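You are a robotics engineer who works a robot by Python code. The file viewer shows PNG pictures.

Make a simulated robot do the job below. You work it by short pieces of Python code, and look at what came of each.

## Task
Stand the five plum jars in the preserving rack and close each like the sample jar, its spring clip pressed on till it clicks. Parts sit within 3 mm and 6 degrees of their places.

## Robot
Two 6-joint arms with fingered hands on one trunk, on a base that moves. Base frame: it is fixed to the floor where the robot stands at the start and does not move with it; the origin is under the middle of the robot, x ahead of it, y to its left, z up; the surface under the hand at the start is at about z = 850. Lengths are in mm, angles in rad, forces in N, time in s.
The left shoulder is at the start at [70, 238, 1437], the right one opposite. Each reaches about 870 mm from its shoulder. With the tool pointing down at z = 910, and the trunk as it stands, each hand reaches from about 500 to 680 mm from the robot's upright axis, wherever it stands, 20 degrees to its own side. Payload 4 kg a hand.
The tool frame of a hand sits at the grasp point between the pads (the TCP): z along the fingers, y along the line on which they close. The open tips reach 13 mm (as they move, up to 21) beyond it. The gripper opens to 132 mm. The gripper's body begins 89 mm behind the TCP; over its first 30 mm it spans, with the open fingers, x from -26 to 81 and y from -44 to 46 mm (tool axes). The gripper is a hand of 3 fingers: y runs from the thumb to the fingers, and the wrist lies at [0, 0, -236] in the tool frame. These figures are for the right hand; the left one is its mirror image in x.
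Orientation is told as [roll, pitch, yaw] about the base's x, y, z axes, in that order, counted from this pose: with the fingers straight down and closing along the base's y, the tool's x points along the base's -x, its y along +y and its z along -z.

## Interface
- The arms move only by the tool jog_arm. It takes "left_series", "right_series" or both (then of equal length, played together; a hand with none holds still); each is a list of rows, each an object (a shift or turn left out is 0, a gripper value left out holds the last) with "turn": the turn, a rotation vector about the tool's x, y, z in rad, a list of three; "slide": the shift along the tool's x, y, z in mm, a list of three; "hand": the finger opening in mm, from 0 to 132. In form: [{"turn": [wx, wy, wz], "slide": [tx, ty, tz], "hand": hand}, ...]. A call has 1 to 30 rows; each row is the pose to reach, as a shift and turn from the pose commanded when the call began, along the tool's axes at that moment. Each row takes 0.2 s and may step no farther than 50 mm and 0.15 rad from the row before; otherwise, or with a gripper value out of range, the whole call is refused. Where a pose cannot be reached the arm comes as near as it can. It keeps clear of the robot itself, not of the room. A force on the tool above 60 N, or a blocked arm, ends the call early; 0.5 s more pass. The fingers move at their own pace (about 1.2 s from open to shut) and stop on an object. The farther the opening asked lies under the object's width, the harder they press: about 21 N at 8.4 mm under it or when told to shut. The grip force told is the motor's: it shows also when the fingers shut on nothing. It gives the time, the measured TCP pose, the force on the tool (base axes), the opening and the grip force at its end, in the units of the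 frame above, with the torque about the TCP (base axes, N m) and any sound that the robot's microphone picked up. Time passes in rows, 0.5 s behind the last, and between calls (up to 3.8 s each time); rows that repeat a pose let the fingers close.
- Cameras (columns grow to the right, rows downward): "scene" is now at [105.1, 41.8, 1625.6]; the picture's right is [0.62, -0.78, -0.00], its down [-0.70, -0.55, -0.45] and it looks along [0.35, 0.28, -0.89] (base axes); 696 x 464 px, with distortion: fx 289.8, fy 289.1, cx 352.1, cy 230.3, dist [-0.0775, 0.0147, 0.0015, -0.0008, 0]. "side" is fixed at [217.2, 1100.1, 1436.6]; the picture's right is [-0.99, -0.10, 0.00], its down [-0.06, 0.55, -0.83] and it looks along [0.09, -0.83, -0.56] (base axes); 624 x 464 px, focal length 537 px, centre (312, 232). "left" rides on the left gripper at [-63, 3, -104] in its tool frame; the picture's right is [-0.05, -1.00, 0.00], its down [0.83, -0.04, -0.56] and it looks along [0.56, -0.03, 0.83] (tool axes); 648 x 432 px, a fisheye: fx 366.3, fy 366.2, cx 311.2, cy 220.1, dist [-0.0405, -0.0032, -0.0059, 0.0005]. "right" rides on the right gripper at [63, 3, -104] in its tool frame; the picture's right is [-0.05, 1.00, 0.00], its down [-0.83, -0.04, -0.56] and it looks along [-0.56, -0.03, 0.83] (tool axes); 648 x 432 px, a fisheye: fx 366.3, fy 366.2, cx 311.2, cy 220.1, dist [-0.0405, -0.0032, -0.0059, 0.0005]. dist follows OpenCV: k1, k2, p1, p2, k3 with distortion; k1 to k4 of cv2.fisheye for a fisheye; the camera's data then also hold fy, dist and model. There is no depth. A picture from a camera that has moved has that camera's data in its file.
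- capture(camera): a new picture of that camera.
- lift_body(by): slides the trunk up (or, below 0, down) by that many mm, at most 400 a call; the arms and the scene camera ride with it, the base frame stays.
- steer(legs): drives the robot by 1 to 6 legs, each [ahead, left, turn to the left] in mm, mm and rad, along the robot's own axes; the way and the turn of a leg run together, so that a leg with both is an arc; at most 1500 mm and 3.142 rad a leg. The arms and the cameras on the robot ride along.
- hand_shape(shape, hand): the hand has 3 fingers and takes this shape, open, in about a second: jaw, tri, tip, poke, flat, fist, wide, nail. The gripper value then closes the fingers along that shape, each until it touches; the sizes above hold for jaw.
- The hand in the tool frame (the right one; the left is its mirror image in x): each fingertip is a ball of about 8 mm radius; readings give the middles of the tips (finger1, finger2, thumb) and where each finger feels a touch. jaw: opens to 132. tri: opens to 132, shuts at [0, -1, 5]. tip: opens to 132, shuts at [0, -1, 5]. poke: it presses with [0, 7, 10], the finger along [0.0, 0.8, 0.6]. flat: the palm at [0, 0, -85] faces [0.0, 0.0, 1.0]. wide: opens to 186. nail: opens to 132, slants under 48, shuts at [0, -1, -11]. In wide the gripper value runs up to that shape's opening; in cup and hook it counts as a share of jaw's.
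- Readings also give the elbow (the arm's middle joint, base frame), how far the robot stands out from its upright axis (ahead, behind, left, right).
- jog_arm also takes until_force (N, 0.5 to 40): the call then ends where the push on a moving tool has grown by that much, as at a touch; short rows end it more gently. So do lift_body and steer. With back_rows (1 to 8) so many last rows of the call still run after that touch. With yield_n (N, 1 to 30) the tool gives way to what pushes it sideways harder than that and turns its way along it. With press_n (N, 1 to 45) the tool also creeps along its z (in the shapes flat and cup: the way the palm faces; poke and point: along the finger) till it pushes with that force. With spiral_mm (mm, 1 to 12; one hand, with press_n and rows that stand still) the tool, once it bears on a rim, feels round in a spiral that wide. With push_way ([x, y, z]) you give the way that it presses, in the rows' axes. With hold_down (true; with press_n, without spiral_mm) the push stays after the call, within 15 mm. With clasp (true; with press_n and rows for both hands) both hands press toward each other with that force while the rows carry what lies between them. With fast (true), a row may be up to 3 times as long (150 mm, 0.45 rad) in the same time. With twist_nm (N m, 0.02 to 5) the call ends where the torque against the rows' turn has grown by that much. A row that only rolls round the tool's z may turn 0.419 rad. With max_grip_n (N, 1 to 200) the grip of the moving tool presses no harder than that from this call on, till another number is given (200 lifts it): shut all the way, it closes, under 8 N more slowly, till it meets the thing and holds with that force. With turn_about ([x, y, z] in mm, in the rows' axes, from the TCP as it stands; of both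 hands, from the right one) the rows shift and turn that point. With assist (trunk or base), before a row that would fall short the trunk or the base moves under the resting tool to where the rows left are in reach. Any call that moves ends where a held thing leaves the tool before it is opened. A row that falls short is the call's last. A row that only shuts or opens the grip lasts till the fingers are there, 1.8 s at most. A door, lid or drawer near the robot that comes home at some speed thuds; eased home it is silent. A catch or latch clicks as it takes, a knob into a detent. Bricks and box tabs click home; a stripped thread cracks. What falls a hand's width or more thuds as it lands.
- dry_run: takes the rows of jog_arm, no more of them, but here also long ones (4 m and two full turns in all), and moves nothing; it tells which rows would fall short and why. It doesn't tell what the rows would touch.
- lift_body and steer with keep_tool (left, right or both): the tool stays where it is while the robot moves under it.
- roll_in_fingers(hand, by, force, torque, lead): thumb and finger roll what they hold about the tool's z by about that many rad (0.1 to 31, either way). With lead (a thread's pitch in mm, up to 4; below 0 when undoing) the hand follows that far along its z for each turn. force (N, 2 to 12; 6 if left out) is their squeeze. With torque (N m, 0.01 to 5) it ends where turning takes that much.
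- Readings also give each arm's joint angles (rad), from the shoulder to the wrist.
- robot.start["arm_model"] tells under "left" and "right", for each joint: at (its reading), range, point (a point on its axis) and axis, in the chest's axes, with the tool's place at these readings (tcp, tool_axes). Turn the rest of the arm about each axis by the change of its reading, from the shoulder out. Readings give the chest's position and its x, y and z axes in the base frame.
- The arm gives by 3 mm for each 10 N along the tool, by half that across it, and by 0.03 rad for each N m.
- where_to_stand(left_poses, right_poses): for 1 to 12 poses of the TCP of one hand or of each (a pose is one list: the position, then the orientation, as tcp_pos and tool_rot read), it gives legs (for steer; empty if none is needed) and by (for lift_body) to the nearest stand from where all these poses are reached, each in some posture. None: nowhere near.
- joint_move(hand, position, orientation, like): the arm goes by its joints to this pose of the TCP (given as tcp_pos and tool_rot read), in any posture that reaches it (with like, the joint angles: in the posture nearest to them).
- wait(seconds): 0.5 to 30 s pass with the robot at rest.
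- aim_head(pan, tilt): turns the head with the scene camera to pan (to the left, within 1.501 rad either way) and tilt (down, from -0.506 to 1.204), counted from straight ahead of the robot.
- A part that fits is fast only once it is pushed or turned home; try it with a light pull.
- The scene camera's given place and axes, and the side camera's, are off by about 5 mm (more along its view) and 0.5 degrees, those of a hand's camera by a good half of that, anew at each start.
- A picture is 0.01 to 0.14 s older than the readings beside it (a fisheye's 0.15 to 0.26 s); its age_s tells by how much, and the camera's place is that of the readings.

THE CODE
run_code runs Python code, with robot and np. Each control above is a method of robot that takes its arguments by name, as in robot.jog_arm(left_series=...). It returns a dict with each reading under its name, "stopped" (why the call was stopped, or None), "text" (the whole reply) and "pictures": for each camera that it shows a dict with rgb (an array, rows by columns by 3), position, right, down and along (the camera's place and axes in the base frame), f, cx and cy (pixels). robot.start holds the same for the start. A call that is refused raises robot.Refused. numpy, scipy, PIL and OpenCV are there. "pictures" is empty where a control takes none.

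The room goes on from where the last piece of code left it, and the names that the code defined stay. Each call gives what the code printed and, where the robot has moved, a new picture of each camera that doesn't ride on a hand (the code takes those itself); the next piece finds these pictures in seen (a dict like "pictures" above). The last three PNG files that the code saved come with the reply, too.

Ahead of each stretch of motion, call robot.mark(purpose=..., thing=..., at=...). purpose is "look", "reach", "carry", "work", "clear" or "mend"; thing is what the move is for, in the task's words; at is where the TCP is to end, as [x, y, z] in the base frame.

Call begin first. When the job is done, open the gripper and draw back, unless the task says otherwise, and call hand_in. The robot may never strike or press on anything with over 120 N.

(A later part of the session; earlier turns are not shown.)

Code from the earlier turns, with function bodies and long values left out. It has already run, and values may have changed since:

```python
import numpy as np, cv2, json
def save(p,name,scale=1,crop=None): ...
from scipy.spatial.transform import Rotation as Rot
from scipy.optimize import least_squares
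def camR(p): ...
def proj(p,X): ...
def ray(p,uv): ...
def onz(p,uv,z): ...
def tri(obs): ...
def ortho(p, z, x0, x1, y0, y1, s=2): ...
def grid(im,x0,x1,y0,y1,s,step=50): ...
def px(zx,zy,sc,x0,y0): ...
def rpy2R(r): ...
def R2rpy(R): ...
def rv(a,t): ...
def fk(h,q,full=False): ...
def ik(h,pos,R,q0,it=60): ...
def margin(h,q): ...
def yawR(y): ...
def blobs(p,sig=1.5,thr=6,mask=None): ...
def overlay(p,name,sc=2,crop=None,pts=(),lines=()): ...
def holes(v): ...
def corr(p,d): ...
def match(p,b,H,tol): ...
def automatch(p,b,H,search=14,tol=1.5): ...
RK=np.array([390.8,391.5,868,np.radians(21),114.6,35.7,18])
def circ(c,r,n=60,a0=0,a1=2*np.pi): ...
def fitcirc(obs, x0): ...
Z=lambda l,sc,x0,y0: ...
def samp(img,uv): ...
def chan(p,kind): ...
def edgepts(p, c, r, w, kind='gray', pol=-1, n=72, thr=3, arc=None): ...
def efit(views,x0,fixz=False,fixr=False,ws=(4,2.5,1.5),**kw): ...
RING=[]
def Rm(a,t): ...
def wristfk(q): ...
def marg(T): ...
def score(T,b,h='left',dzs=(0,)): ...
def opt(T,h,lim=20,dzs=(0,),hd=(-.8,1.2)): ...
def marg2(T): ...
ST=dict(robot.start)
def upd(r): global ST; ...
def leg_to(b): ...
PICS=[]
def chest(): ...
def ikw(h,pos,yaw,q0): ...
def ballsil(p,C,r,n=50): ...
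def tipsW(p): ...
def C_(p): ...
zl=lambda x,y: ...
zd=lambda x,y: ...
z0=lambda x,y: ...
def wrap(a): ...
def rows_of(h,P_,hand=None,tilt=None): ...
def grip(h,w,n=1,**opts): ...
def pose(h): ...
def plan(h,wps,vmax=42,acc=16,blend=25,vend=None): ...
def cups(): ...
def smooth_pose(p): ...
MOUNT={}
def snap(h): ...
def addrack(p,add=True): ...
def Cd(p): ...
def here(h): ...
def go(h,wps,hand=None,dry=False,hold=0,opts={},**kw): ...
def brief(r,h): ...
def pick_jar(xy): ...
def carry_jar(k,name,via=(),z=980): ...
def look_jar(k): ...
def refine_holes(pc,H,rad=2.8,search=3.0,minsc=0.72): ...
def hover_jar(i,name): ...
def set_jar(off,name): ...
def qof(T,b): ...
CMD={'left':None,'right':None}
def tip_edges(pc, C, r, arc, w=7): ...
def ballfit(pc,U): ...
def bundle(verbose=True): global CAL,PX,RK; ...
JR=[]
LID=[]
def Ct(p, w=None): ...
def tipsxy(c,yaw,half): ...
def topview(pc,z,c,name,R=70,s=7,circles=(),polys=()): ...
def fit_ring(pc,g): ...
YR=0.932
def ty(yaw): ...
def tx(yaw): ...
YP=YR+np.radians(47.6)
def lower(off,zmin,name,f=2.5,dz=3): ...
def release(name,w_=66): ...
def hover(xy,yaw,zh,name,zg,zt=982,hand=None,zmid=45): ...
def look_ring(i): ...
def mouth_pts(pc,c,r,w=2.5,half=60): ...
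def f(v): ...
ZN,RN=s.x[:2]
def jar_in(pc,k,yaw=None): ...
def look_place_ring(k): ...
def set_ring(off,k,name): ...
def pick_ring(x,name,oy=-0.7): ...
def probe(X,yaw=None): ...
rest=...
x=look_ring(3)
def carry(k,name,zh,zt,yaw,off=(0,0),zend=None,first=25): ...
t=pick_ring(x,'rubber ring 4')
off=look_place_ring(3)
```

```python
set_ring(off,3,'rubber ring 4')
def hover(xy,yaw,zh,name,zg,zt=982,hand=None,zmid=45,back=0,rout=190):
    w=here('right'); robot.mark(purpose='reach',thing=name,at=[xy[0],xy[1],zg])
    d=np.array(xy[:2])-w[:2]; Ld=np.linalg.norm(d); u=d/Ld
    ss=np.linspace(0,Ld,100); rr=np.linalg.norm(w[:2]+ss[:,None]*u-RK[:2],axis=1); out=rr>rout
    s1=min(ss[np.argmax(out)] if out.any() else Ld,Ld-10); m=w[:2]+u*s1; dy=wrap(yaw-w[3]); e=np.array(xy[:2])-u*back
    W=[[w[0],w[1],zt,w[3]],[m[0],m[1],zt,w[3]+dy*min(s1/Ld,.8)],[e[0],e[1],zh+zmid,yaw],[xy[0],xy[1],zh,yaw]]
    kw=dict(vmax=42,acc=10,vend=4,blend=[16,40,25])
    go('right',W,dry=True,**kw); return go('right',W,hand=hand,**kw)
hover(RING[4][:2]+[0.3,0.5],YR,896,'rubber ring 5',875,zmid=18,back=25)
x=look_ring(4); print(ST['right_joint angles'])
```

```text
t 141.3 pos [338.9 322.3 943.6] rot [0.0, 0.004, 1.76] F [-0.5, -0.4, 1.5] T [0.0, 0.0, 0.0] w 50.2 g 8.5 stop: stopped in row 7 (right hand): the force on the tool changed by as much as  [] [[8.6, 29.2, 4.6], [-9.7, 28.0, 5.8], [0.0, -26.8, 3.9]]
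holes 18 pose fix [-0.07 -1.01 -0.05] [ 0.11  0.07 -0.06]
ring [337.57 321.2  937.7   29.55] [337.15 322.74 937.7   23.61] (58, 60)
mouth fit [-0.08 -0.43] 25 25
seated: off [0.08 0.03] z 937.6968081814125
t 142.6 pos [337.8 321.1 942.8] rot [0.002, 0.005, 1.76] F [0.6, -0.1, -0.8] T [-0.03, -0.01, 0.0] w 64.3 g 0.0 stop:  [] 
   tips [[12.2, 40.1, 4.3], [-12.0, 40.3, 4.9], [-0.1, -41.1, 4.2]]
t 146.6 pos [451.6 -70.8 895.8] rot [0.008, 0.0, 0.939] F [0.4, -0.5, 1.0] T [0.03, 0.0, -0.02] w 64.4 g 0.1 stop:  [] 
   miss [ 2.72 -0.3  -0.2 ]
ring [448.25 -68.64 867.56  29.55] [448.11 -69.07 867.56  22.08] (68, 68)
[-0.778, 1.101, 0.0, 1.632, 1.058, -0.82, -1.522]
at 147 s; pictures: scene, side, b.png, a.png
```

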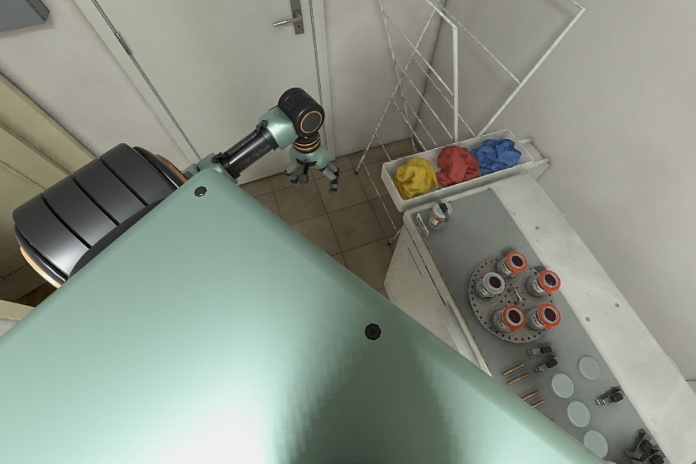

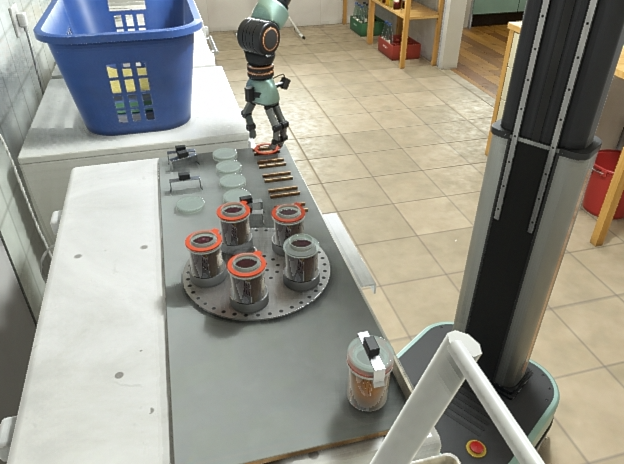

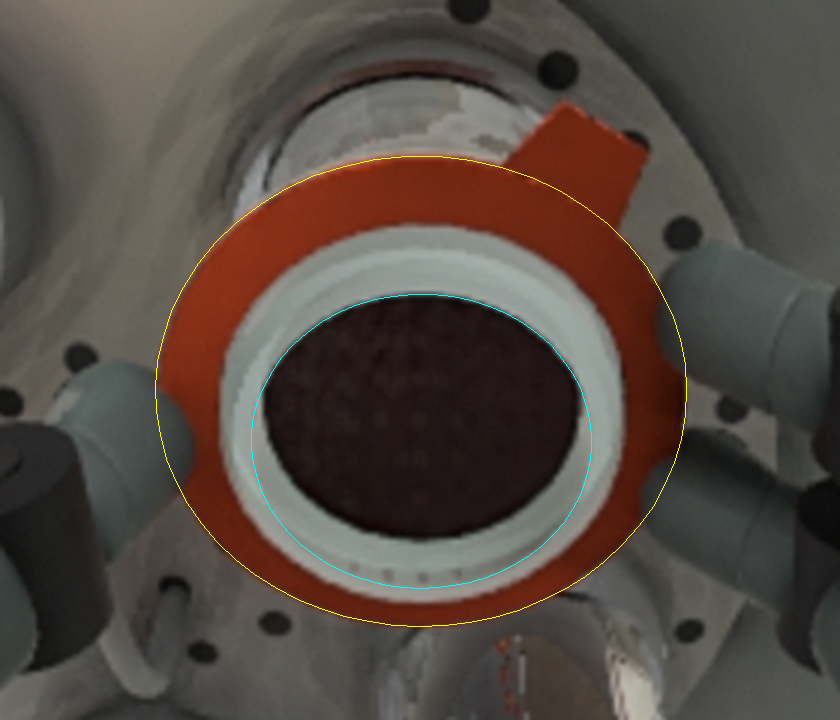

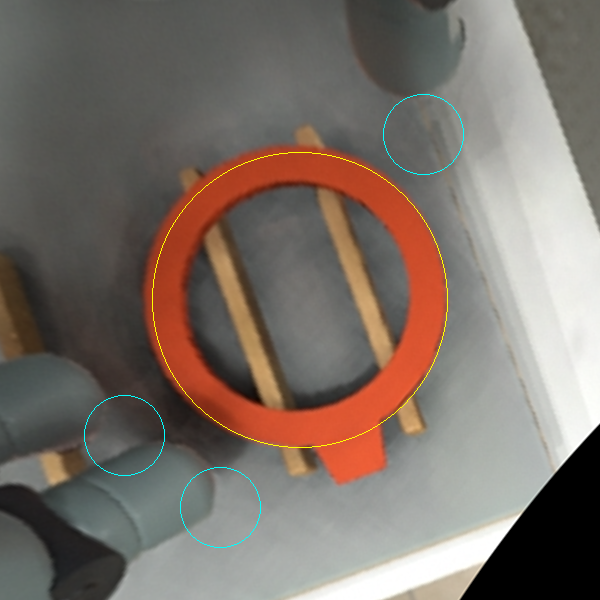

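```python
t=pick_ring(x,'rubber ring 5',oy=-0.3)
B2=np.array([-110,42,1.12]); b0=np.array(ST['robot x, y, heading'])
R2d=lambda a:np.array([[np.cos(a),-np.sin(a)],[np.sin(a),np.cos(a)]])
m=b0[:2]+R2d(b0[2]-B2[2])@(JR[2][:2]-B2[:2]); ym=YP+b0[2]-B2[2]; print(m,ym)
robot.mark(purpose='carry',thing='rubber ring 5',at=[JR[2][0],JR[2][1],944])
w=here('right')
W=[[w[0],w[1],w[2]+30,w[3]],[410,150,985,w[3]+.3],[m[0],m[1],985,ym]]
kw=dict(vmax=38,acc=8,vend=8,blend=[18,50])
go('right',W,dry=True,**kw); r=go('right',W,**kw)
r=upd(robot.steer(legs=[leg_to(B2)])); brief(r,'right'); print(r['robot x, y, heading'],r['chest position']); CMD['right']=None
b=np.r_[r['robot x, y, heading'],46]; print(score(rest,b,'right').round(2))
```

```text
t 148.6 pos [448.5 -68.3 874. ] rot [0.008, 0.0, 0.939] F [0.7, 0.4, 1.0] T [-0.01, -0.02, 0.0] w 64.4 g 0.1 stop: stopped in row 6 (right hand): the force on the tool changed by as much as  [] [None, [-11.8, 40.9, 14.4], None]
ring [448.12 -69.01 868.44  29.55] [447.77 -69.65 868.44  21.85] (70, 70)
before grip, in tool [ 0.8  -0.11  5.56]
t 149.9 pos [448.4 -68.4 874.1] rot [0.005, 0.0, 0.938] F [-0.4, -0.8, 1.5] T [-0.01, -0.04, 0.01] w 51.0 g 8.4 stop:  [] [[8.8, 28.9, 6.4], [-8.3, 27.1, 4.8], [-0.5, -28.0, 4.6]]
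   tips [[11.8, 33.5, 4.6], [-12.2, 34.6, 4.7], [-1.1, -34.5, 4.1]]
ring [447.32 -67.98 868.88  29.55] [446.93 -68.61 868.88  21.87] (57, 59)
in tool [0.3  1.12 5.22]
[382.   361.73] 1.5567767239493011
t 154.4 pos [384.5 362.2 984. ] rot [-0.002, -0.003, 1.551] F [-0.4, -0.6, 0.5] T [-0.01, 0.01, -0.01] w 50.8 g 7.9 stop:  [] [[8.8, 29.0, 4.4], [-7.9, 28.1, 4.9], [0.2, -28.0, 4.2]]
   miss [ 2.5   0.47 -1.  ]
t 156.2 pos [305.1 413.7 984.3] rot [-0.003, 0.0, 1.76] F [-0.1, 0.1, 0.0] T [-0.02, -0.03, -0.01] w 50.6 g 8.3 stop:  [] [[9.3, 28.7, 4.7], [-8.5, 27.8, 5.6], [0.0, -27.0, 4.3]]
[-114.2, 42.7, 1.127] [-110.9, 43.3, 1483.3]
[0.15 0.3  0.16 0.31 0.24 0.18 0.31 0.13 0.4  0.24 0.24 0.12 0.23 0.36 0.13 0.19]
at 156 s; pictures: scene, side
```

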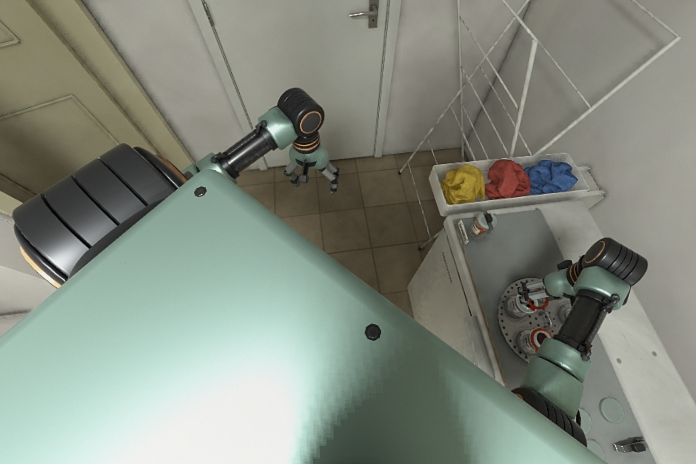

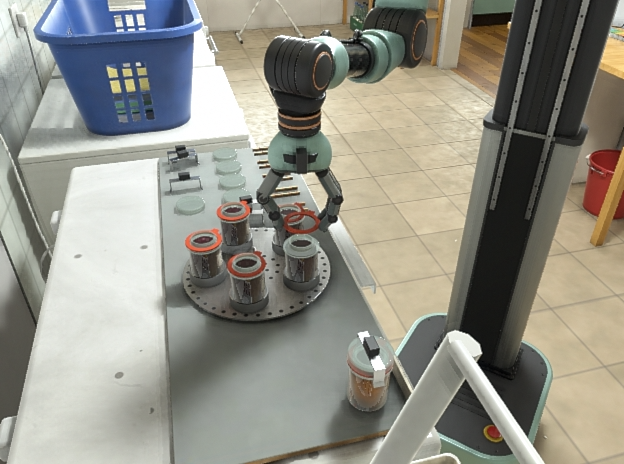

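```python
p=snap('right'); addrack(p); pc=Cd(p); w=here('right'); xr=fit_ring(pc,[w[0],w[1],w[2]-5.5]); o=xr[:2]-JR[2][:2]; print(o,xr[2])
W=[[w[0]-o[0],w[1]-o[1],w[2]-(xr[2]-955),YP]]
go('right',W,dry=True); go('right',W,vmax=12,acc=6,vend=4,hold=1)
off=look_place_ring(2)
```

```text
holes 22 pose fix [ 1.07  0.63 -0.58] [ 0.04 -0.05  0.  ]
ring [303.77 412.33 978.94  29.55] [303.81 411.67 978.94  21.88] (57, 63)
[-0.36  1.08] 978.9383870483301
t 157.5 pos [304.9 412.7 959.9] rot [-0.003, 0.0, 1.76] F [-0.6, -0.1, 0.5] T [-0.02, -0.01, 0.0] w 50.6 g 8.2 stop:  [] [[8.8, 29.6, 4.3], [-7.3, 28.7, 4.2], [0.1, -27.2, 3.9]]
   miss [-0.56  0.08 -0.46]
holes 22 pose fix [-0.01  1.2  -0.9 ] [0.06 0.   0.  ]
ring [304.03 411.78 955.03  29.55] [304.07 411.13 955.03  21.91] (59, 64)
mouth fit [0.01 0.01] 25 25
off [-0.1   0.51]
at 158 s; pictures: scene, side, a.png
```

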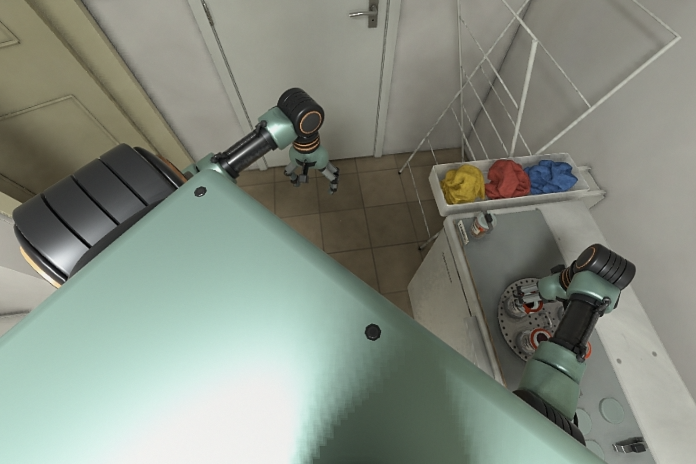

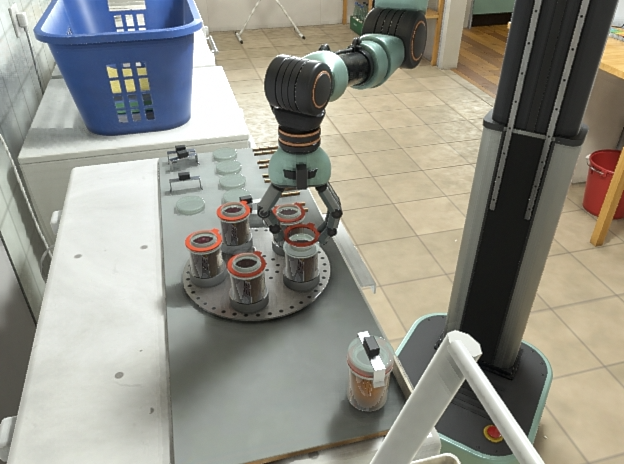

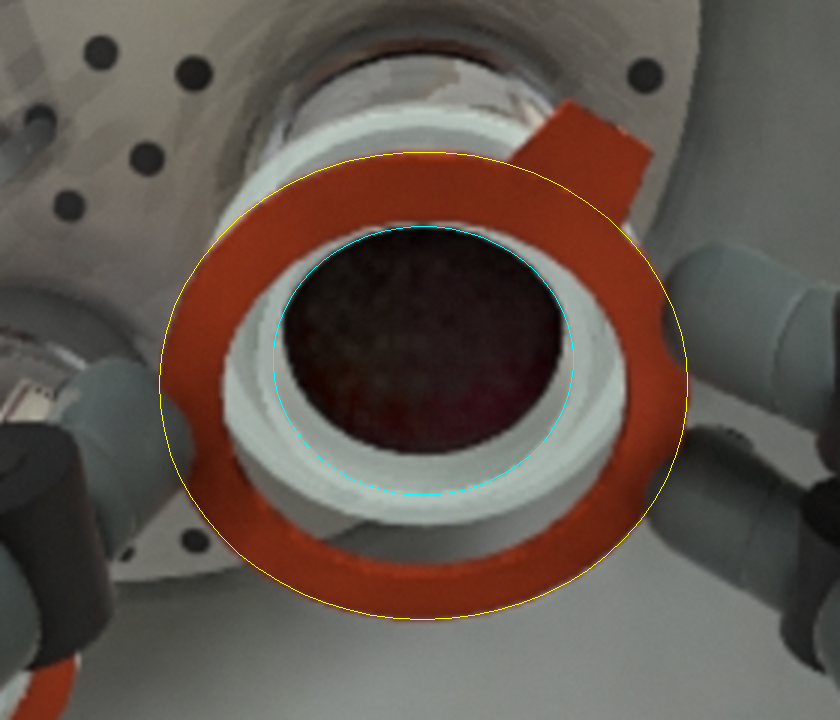

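```python
set_ring(off,2,'rubber ring 5')
CLIP=[np.array(c) for c in ([431.5,243.3,np.radians(7.2)],[438.8,210.5,np.radians(26)],[587,129,np.radians(22)],[622,26,np.radians(33)],[636,-1,np.radians(14)])]
def dbox(P_,c,a,hl,hw):
    d=np.atleast_2d(P_)-c; u=np.abs(d@[np.cos(a),np.sin(a)])-hl; v=np.abs(d@[-np.sin(a),np.cos(a)])-hw
    return np.hypot(np.maximum(u,0),np.maximum(v,0))+np.minimum(np.maximum(u,v),0)
def lid_clear(i,yaw,left):
    c=LID[i][:2]; P0=np.array([t[:2] for t in tipsxy(c,yaw,43)]); P1=np.array([t[:2] for t in tipsxy(c,yaw,47)]); P2=np.array([t[:2] for t in tipsxy(c,yaw,60)]); rad=np.array([8,8,9]); o=[]
    for j in left:
        if j!=i: o+=[(np.linalg.norm(P_-LID[j][:2],axis=1)-29.7-rad).min() for P_ in (P0,P1)]
    for cl in CLIP: o+=[(dbox(P0,cl[:2],cl[2],36,7)-rad).min(),(dbox(P2,cl[:2],cl[2],33,7)-13).min()]
    for g in RING: o+=[(dbox(P1,g[:2],.357,33,14)-rad).min()]
    return min(o)
order=[0,1,2,3,4]
for n,i in enumerate(order):
    ys=np.arange(-180,150,15); print(i,' '.join(f'{y}:{lid_clear(i,np.radians(y),order[n:]):.0f}' for y in ys))
print(ST['right_joint angles'])
```

```text
t 159.4 pos [306.6 412.6 943.5] rot [-0.003, 0.0, 1.76] F [0.2, -1.3, 0.3] T [-0.02, 0.04, 0.0] w 50.1 g 7.8 stop: stopped in row 7 (right hand): the force on the tool changed by as much as  [] [[9.0, 29.3, 4.8], [-9.0, 28.2, 6.2], [-1.1, -26.4, 3.7]]
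holes 23 pose fix [ 0.22 -0.16  0.62] [ 0.04 -0.03  0.02]
ring [304.82 412.16 936.87  29.55] [304.36 413.53 936.87  23.49] (55, 58)
mouth fit [ 0.73 -0.03] 25 25
seated: off [-0.04  0.94] z 936.8724043601777
t 160.5 pos [306.4 412.3 942.7] rot [-0.003, 0.0, 1.76] F [-0.3, 0.4, -0.7] T [0.03, -0.01, 0.0] w 65.0 g 0.0 stop:  [] 
   tips [[11.5, 40.6, 4.3], [-11.9, 41.0, 5.0], [-0.1, -42.0, 3.8]]
0 -180:-17 -165:-16 -150:-17 -135:-15 -120:-7 -105:5 -90:12 -75:11 -60:12 -45:12 -30:6 -15:-10 0:-17 15:-19 30:-18 45:-18 60:-14 75:-6 90:8 105:11 120:11 135:11
1 -180:-17 -165:-15 -150:-17 -135:-15 -120:-5 -105:7 -90:-6 -75:-7 -60:-7 -45:-4 -30:12 -15:2 0:-9 15:-16 30:-15 45:-6 60:6 75:14 90:5 105:-6 120:-5 135:8
2 -180:-15 -165:-15 -150:-15 -135:-14 -120:-5 -105:2 -90:-0 -75:9 -60:11 -45:16 -30:16 -15:4 0:-8 15:-15 30:-14 45:-6 60:6 75:2 90:6 105:11 120:10 135:11
3 -180:35 -165:48 -150:51 -135:40 -120:28 -105:13 -90:-3 -75:-7 -60:-8 -45:-6 -30:-4 -15:8 0:24 15:37 30:41 45:33 60:23 75:14 90:9 105:-5 120:-5 135:-4
4 -180:-7 -165:-8 -150:-8 -135:-7 -120:-2 -105:9 -90:22 -75:35 -60:50 -45:35 -30:20 -15:6 0:-3 15:-6 30:-6 45:-2 60:6 75:19 90:16 105:24 120:38 135:23
[0.305, -0.047, 0.0, 1.34, -0.045, -1.642, -2.194]
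at 161 s; pictures: scene, side, b.png
```

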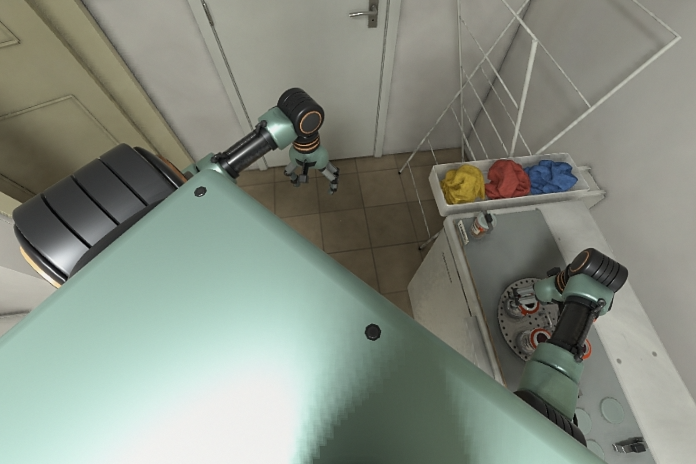

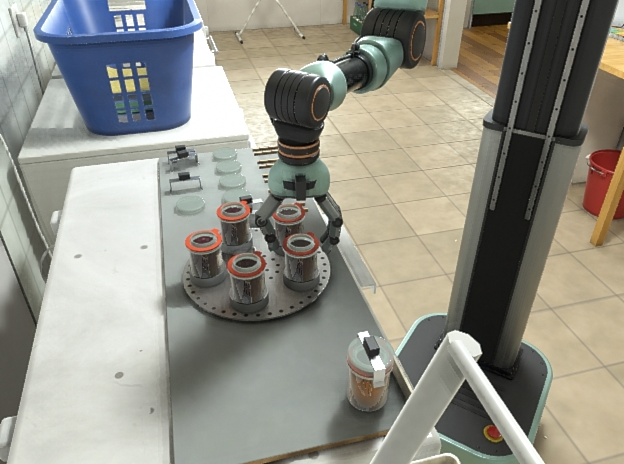

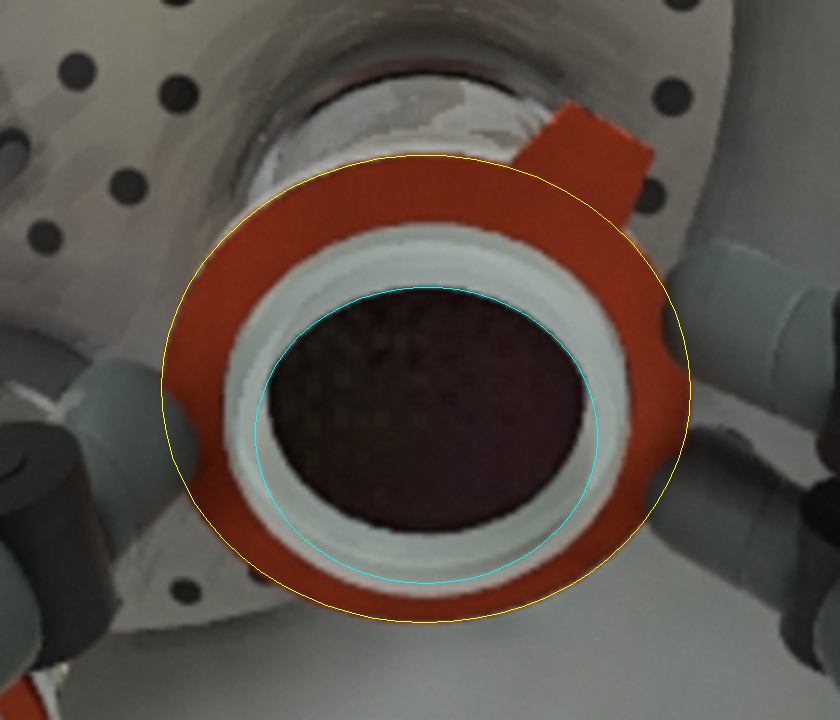

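```python
YL=[np.radians(a) for a in (105,74,105,68,108)]
hover(LID[0][:2],YL[0],897,'glass lid 1',875,hand=71)
p=snap('right'); pc=Ct(p); RL=p
for kind in ('green','g'):
    x=efit([pc],[*LID[0][:2],869,29.5],kind=kind,ws=(5,3,1.5),fixr=True,thr=1.5); print(kind,x,efit.q)
overlay(pc,'a.png',2,lines=[proj(pc,circ(x,x[3]))]); save(p,'b.png',6,(225,65,400,235))
Dn=snap('side'); save(Dn,'c.png',6,(180,195,335,320))
```

```text
t 164.8 pos [469.4 157.  896.7] rot [0.003, 0.001, 1.837] F [0.6, -1.2, 0.3] T [0.02, 0.0, 0.02] w 70.0 g 0.2 stop:  [] 
   miss [-1.11  0.49 -0.3 ]
green [468.51 160.42 867.63  29.5 ] (56, 72)
g [468.54 160.48 867.77  29.5 ] (61, 69)
at 165 s; pictures: scene, side, a.png, b.png, c.png
```

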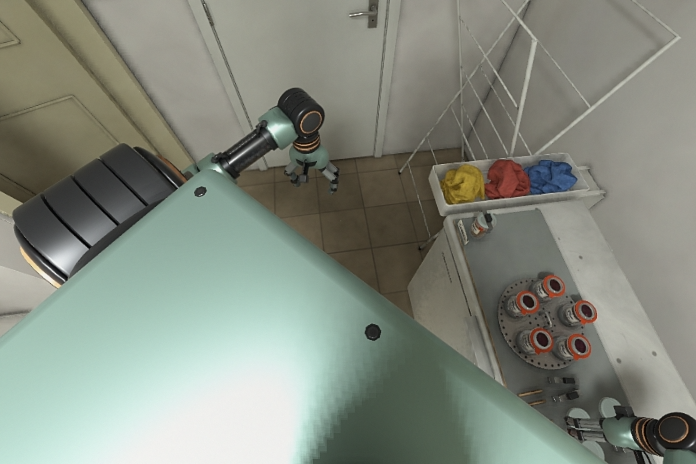

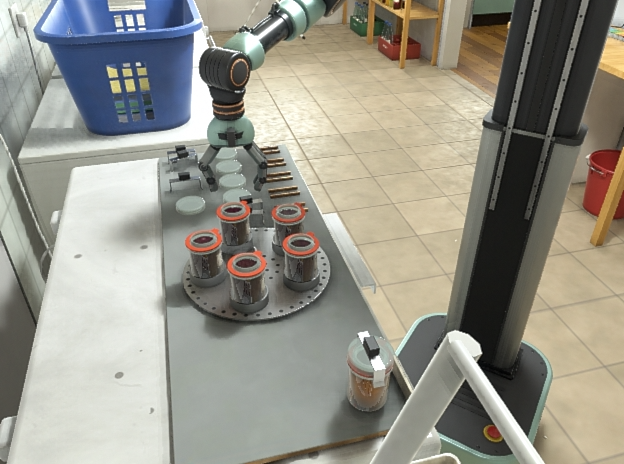

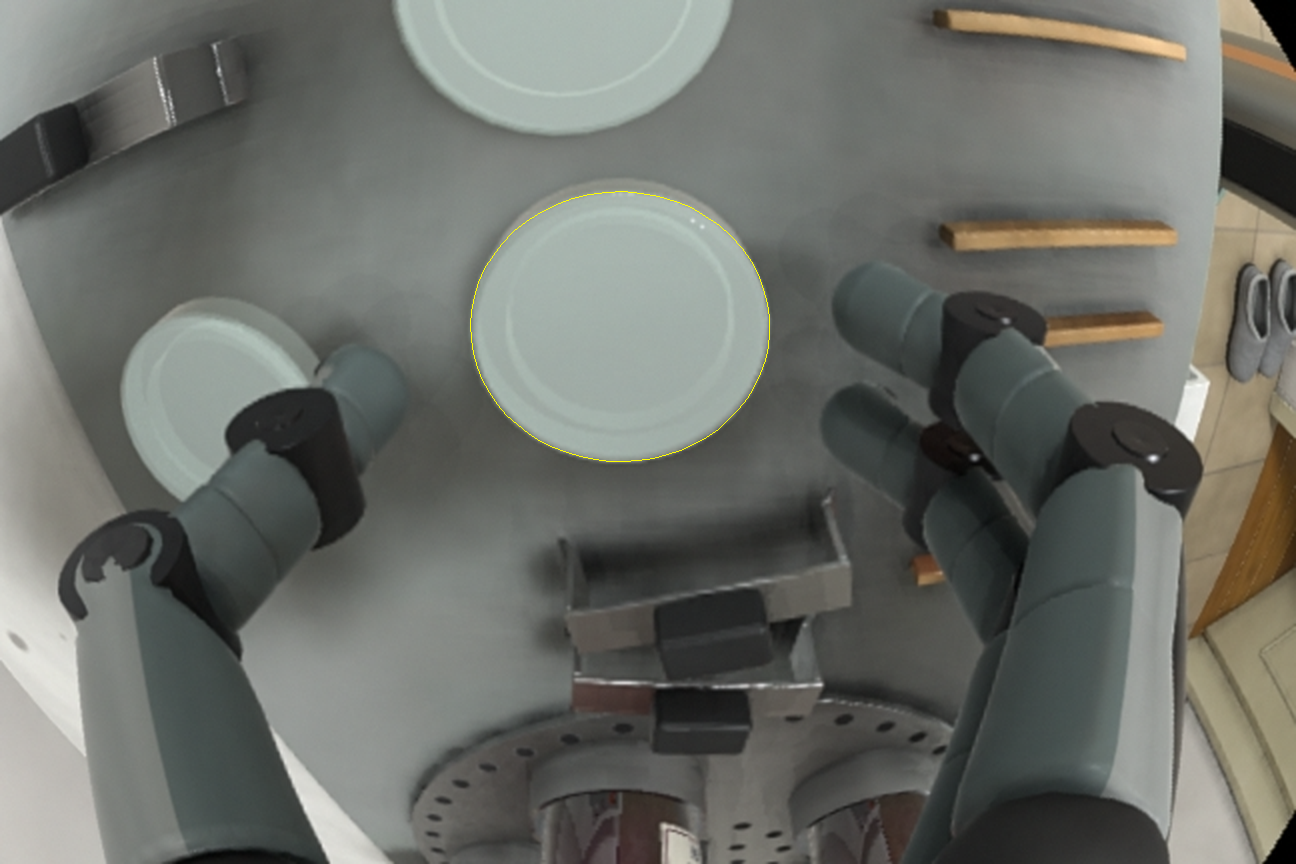

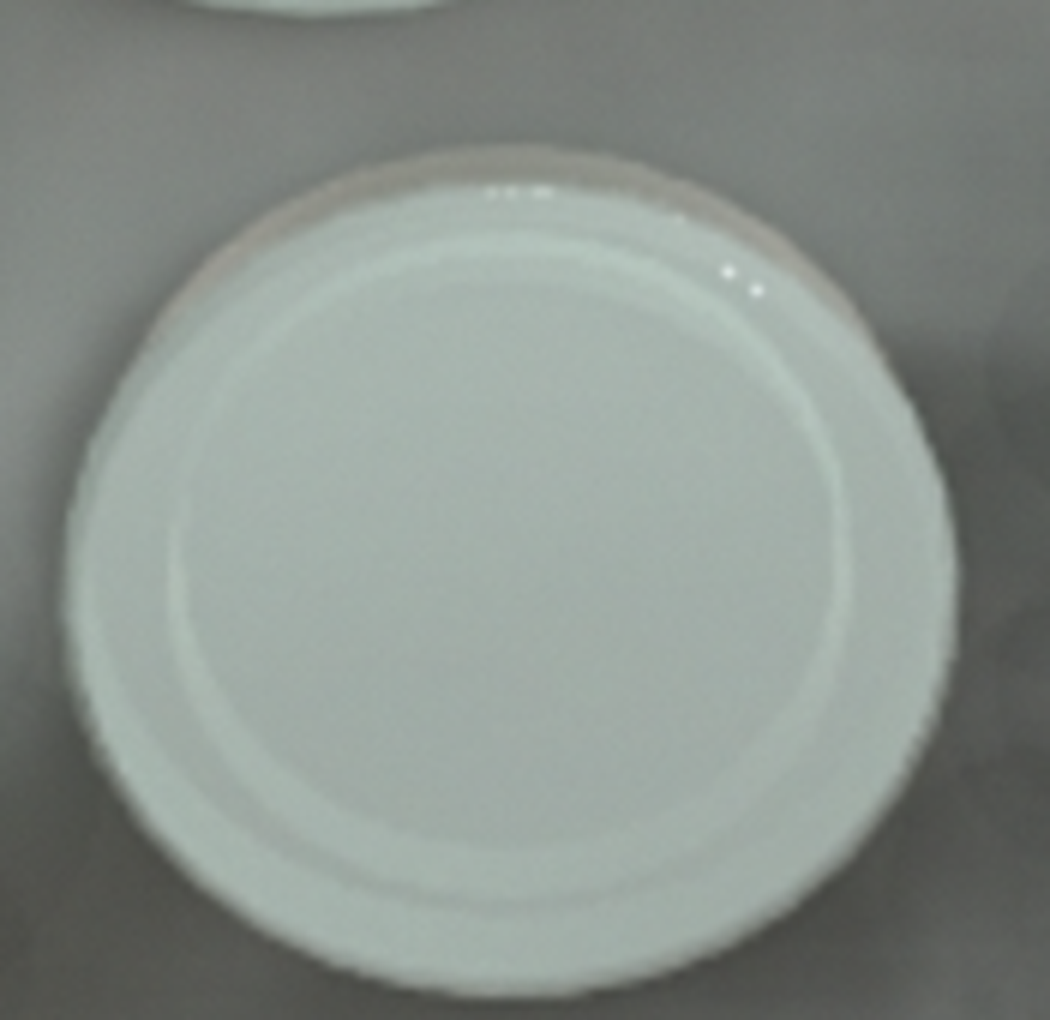

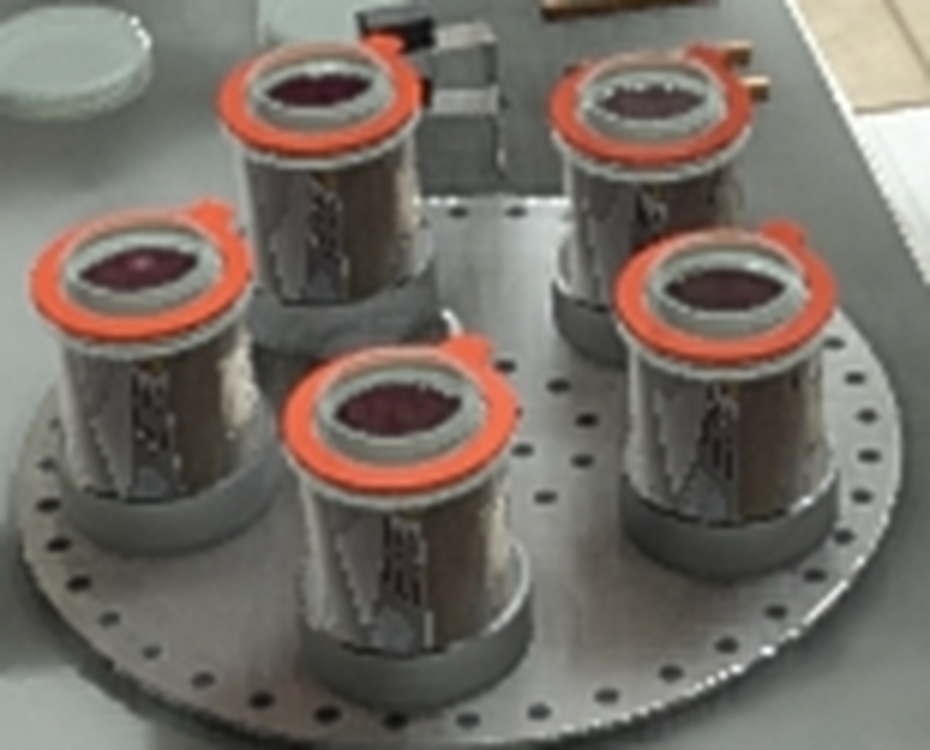

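```python
def fit_lid(pc,g,r=29.0,fixz=False,ws=(5,3,1.5)):
    x=efit([pc],[*g[:3],r],kind='green',ws=ws,fixr=not fixz,fixz=fixz,thr=1.5); print('lid',x,efit.q); return x
x=fit_lid(Ct(RL),[468.5,160,870])
xy=x[:2]-0.5*ty(YL[0])
robot.mark(purpose='reach',thing='glass lid 1',at=[*xy,875])
r=go('right',[[*xy,888,YL[0]],[*xy,873.5,YL[0]]],vmax=5,acc=10,vend=2,blend=4,opts=dict(until_force=3))
p=snap('right'); w=here('right'); x1=fit_lid(Ct(p),[*w[:2],w[2]-4]); print('in tool',yawR(w[3]).T@(x1[:3]-w[:3])); RL1=p
r=grip('right',42,max_grip_n=10)
p=snap('right'); w=here('right'); pc=Ct(p); x1=fit_lid(pc,[*w[:2],w[2]-4]); print('in tool',yawR(w[3]).T@(x1[:3]-w[:3])); RL2=p
overlay(pc,'a.png',4,(170,50,450,290),lines=[proj(pc,circ(x1,x1[3]))])
```

```text
lid [468.75 159.39 869.81  29.  ] (58, 72)
t 166.5 pos [468.  158.6 874.4] rot [0.005, 0.0, 1.835] F [-0.7, 0.4, 1.0] T [0.04, 0.06, 0.0] w 70.0 g 0.0 stop:  [] [None, [-11.8, 44.5, 13.5], None]
   miss [-1.23 -0.92  0.9 ]
lid [470.06 158.11 868.68  29.  ] (61, 72)
in tool [ 1.35 -1.    5.18]
t 167.7 pos [469.3 160.3 874. ] rot [0.005, 0.002, 1.835] F [-0.3, -0.5, 2.6] T [0.02, 0.01, -0.04] w 50.7 g 9.9 stop:  [] [[10.1, 29.4, 5.4], [-9.9, 28.9, 6.5], [-1.0, -27.8, 5.2]]
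   tips [[11.5, 34.5, 5.5], [-12.5, 33.8, 5.2], [0.4, -32.5, 3.7]]
lid [467.54 157.9  868.73  29.  ] (49, 69)
in tool [0.9  1.49 5.13]
at 168 s; pictures: scene, side, a.png
```

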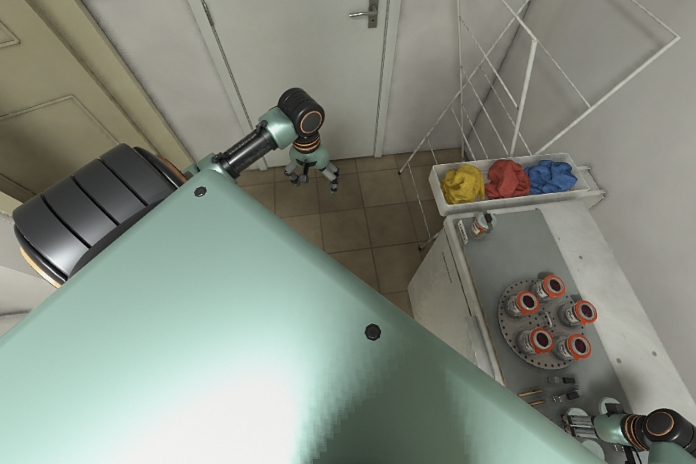

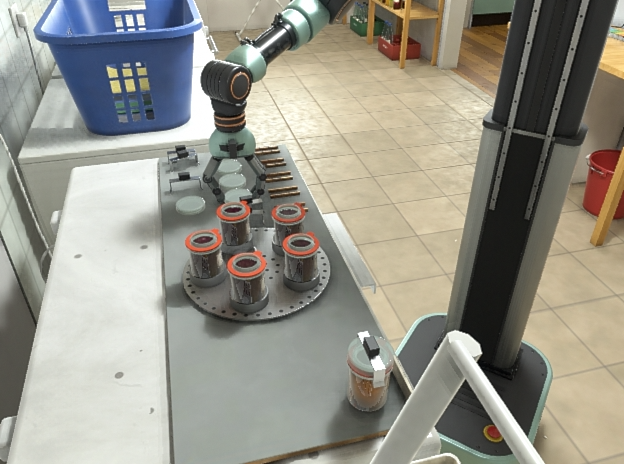

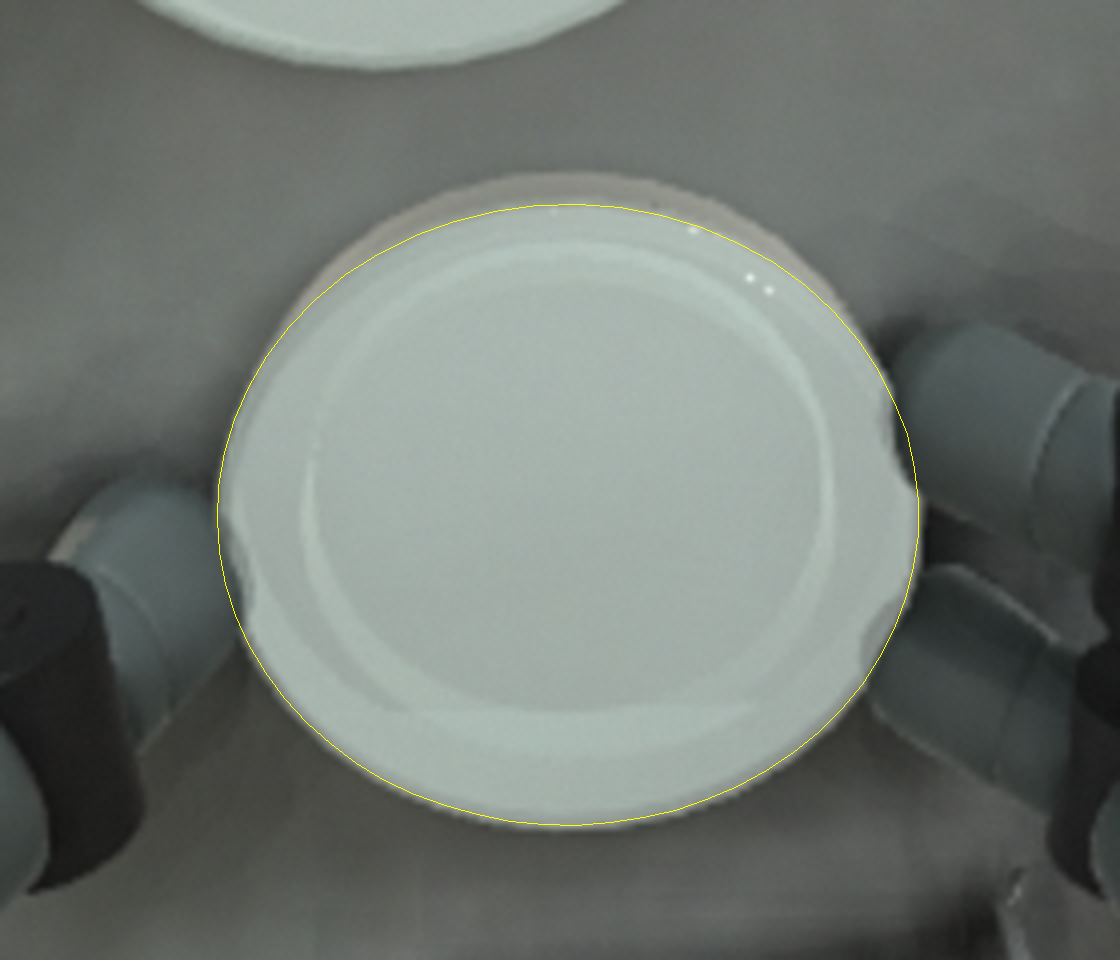

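```python
def lid_edges(pc,c,zb,zt,yaw):
    a=np.degrees(yaw)
    Ub=edgepts(pc,np.r_[c[:2],zb],29.7,2.2,'gray',-1,n=25,arc=(a+180-40,a+180+40),thr=2)
    Ut=edgepts(pc,np.r_[c[:2],zt],29.5,2.2,'gray',-1,n=25,arc=(a-50,a+50),thr=2)
    return Ub,Ut
obs=[]
for p_,w_ in ((RL1,np.r_[0,0,14.3,YL[0]]),(RL2,np.r_[0,0,14.3,YL[0]])):
    pc=Ct(p_,w_); x_=fit_lid(pc,[0,0,9]); Ub,Ut=lid_edges(pc,x_,0,10,YL[0])
    def f(v): return np.r_[np.hypot(*(onz(pc,Ub,0)[:,:2]-v[:2]).T)-v[2],np.hypot(*(onz(pc,Ut,v[3])[:,:2]-v[:2]).T)-v[2]]
    s=least_squares(f,[0,0,29.7,10],loss='cauchy',f_scale=.2); print(len(Ub),len(Ut),'r',s.x[2],'top',s.x[3],'in tool',s.x[:2]@tx(YL[0]),s.x[:2]@ty(YL[0]),np.abs(s.fun).mean())
    for r_ in (29.3,29.6,30):
        s2=least_squares(lambda v:f([v[0],v[1],r_,v[2]]),[0,0,10],loss='cauchy',f_scale=.2); print('  r',r_,'top',s2.x[2].round(2),s2.x[:2]@tx(YL[0]),s2.x[:2]@ty(YL[0]),np.abs(s2.fun).mean())
# the ring, edge by edge, for comparison
rp=[p for p in PICS if p['cam']=='right']; 
overlay(pc,'a.png',4,(170,50,450,290),pts=np.r_[Ub,Ut])
```

```text
lid [ 1.33 -1.03  9.08 29.  ] (61, 72)
25 25 r 28.80998225590037 top 10.364555580128247 in tool 1.7586876657331039 -1.0149590203259957 0.06454499052379148
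  r 29.3 top 9.09 1.2230331890251387 -1.0540577883878635 0.06953576790425928
  r 29.6 top 8.31 0.8988205588318118 -1.083423519523891 0.07929653756852809
  r 30 top 7.28 0.4718432124219515 -1.1286321775162114 0.09371012401130357
lid [-1.21 -1.33  9.27 29.  ] (51, 69)
25 25 r 29.10923642932452 top 9.860203615197461 in tool 1.0300808492301816 1.59512944416528 0.05467347485350878
  r 29.3 top 9.37 0.8215812467474322 1.5896158214180565 0.05817618838883064
  r 29.6 top 8.59 0.4956896849963886 1.580088710366416 0.06373440163914594
  r 30 top 7.57 0.06623212974214657 1.5648843413146956 0.07386333343344077
at 168 s; pictures: a.png
```

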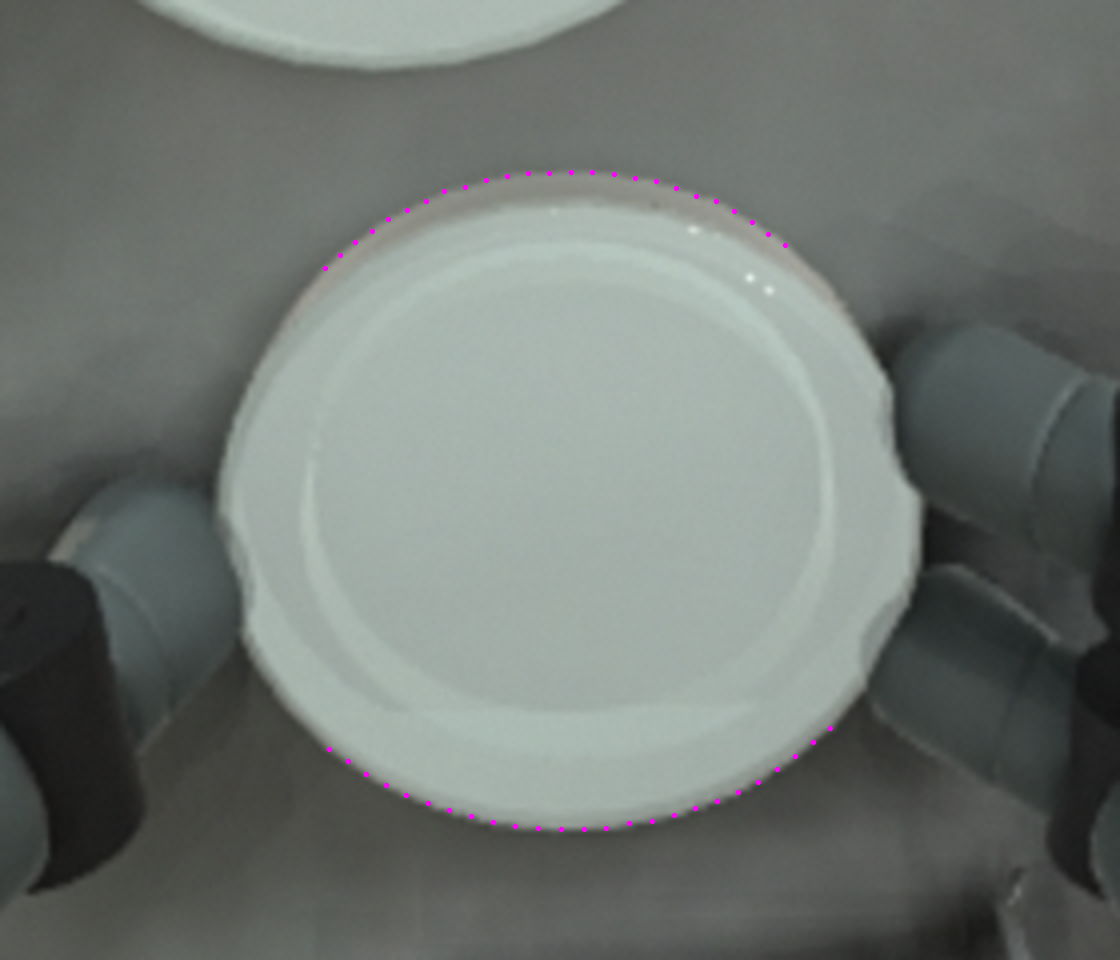

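```python
for k,d in ((0,(-.12,-.17)),(1,(.5,.25)),(4,(.27,-.4)),(3,(-.08,-.43)),(2,(.73,-.03))): JR[k][:2]+=d
RP={1:(379.89,472.27),0:(461.76,417.9),4:(434.12,326.02),3:(337.57,321.2),2:(304.82,412.16)}
def look_place_lid(k,name='a.png'):
    p=snap('right'); addrack(p,False); pc=Cd(p); w=here('right')
    g=pc['position']+rpy2R(p['rot'])@(np.array([0.9,1.5,5.1])-(MOUNT['right'][0]+MOUNT['right'][1].T@CAL['right'][:3]))
    xl=fit_lid(pc,g,ws=(3,2,1.2)); a=np.degrees(w[3])
    U=edgepts(pc,np.r_[RP[k],935],29.6,2.5,'red',-1,n=30,arc=(a+180-45,a+180+45),thr=6)
    if len(U)>8:
        X=onz(pc,U,935)[:,:2]; s=least_squares(lambda v:np.r_[np.hypot(*(X-v).T)-29.6,(v-RP[k])*.2],RP[k],loss='cauchy',f_scale=.3); print('ring edge',s.x-RP[k],len(U),(abs(s.fun)<.4).sum())
    off=xl[:2]-JR[k][:2]; print('off',off,'lid z',xl[2])
    overlay(pc,name,3,(170,50,450,290),lines=[proj(pc,circ(xl,xl[3])),proj(pc,circ([*RP[k],935],29.6)),proj(pc,circ([*JR[k][:2],ZN],RN))]); return off,xl
carry(1,'glass lid 1',966,988,YL[0],(0.9,1.5),952)
off,xl=look_place_lid(1)
```

```text
t 172.3 pos [380.6 472.5 965.4] rot [0.005, -0.005, 1.836] F [0.0, 0.9, -0.6] T [-0.01, -0.01, -0.01] w 50.7 g 9.9 stop:  [] [[10.5, 29.4, 4.6], [-10.2, 28.3, 5.0], [-0.8, -26.5, 3.4]]
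   miss [-0.87 -0.26 -0.6 ]
holes 9 pose fix [-0.51  0.48  0.7 ] [ 0.   -0.01  0.03]
lid [379.76 468.72 964.47  29.  ] (33, 56)
ring edge [0.07 0.09] 22 24
off [-0.49 -2.79] lid z 964.4666588713453
at 172 s; pictures: scene, side, a.png
```

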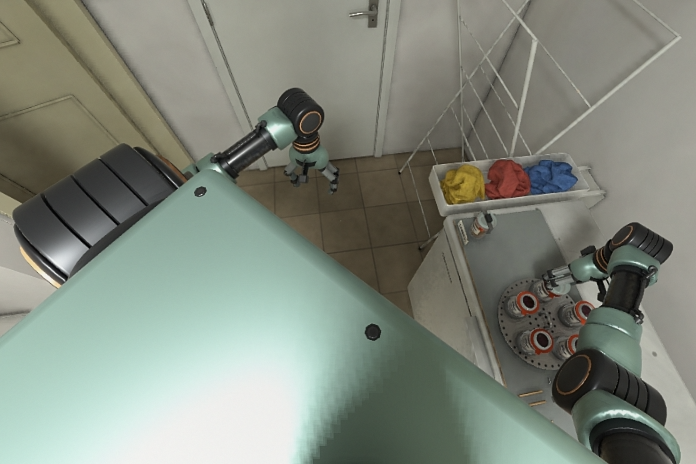

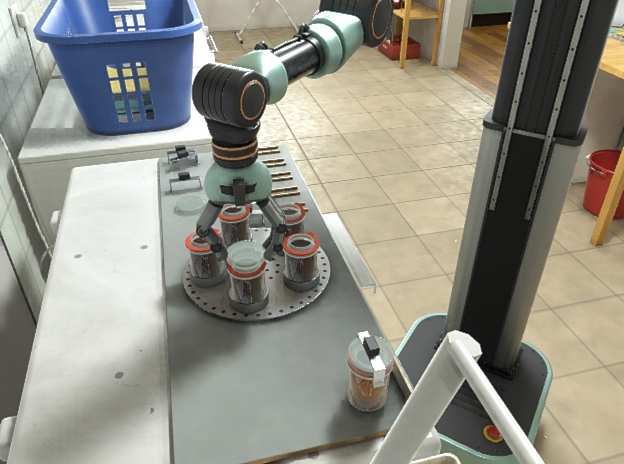

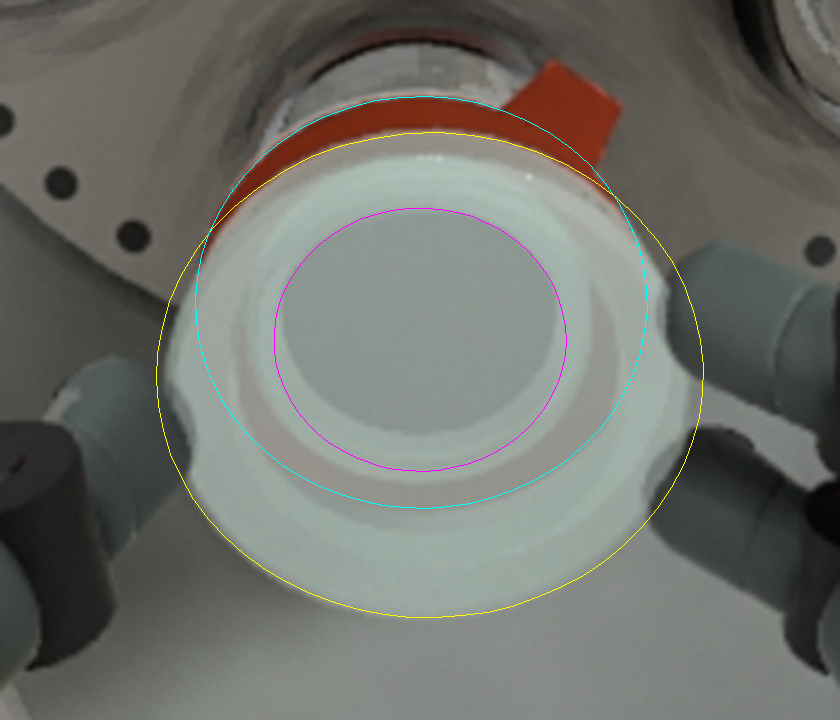

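```python
def tcp_of(pc):
    mp,mR=MOUNT['right']; d=CAL['right']; Rt=camR(pc).T@(Rot.from_rotvec(d[3:]).as_matrix().T@mR)
    return pc['position']-Rt@(mp+mR.T@d[:3]),Rt
def held_lid(pc,zb=14.3,t0=(0.9,1.5)):
    T,Rt=tcp_of(pc); yaw=R2rpy(Rt)[2]; c=T+Rt@[t0[0],t0[1],zb]; a=np.degrees(yaw); v=np.r_[c[:2],c[2]]
    for w_ in (2.5,1.2):
        Ub=edgepts(pc,np.r_[v[:2],c[2]],29.2,w_,'g',-1,n=25,arc=(a+180-42,a+180+42),thr=2)
        Ut=edgepts(pc,np.r_[v[:2],c[2]+9.6],29.2,w_,'g',-1,n=25,arc=(a-52,a+52),thr=2)
        f=lambda v:np.r_[np.hypot(*(onz(pc,Ub,v[2])[:,:2]-v[:2]).T)-29.2,np.hypot(*(onz(pc,Ut,v[2]+9.6)[:,:2]-v[:2]).T)-29.2,(v[2]-c[2])*.3]
        s=least_squares(f,v,loss='cauchy',f_scale=.2); v=s.x
    t=Rt.T@(v-T); print('lid bottom',v,'in tool',t,len(Ub),len(Ut),(abs(s.fun)<.25).sum()); held_lid.pts=np.r_[Ub,Ut]; return v,t
held_lid(C_(RL2))
def look_place_lid(k,name='a.png',p=None):
    if p is None: p=snap('right'); addrack(p,False)
    pc=Cd(p); w=here('right'); xl,t=held_lid(pc); a=np.degrees(w[3])
    off=xl[:2]-JR[k][:2]; print('off',off,'lid bottom z',xl[2])
    overlay(pc,name,3,(170,50,450,290),pts=held_lid.pts,lines=[proj(pc,circ([*RP[k],935],29.6)),proj(pc,circ([*JR[k][:2],ZN],RN))]); return off,xl
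off,xl=look_place_lid(1,p=[p for p in PICS if p['cam']=='right'][-1])
```

```text
lid bottom [467.79 158.67 859.77] in tool [ 0.88  1.54 14.34] 25 25 51
lid bottom [379.44 471.95 951.01] in tool [ 0.75  1.46 15.01] 25 25 44
off [-0.81  0.44] lid bottom z 951.0087383035284
at 172 s; pictures: a.png
```

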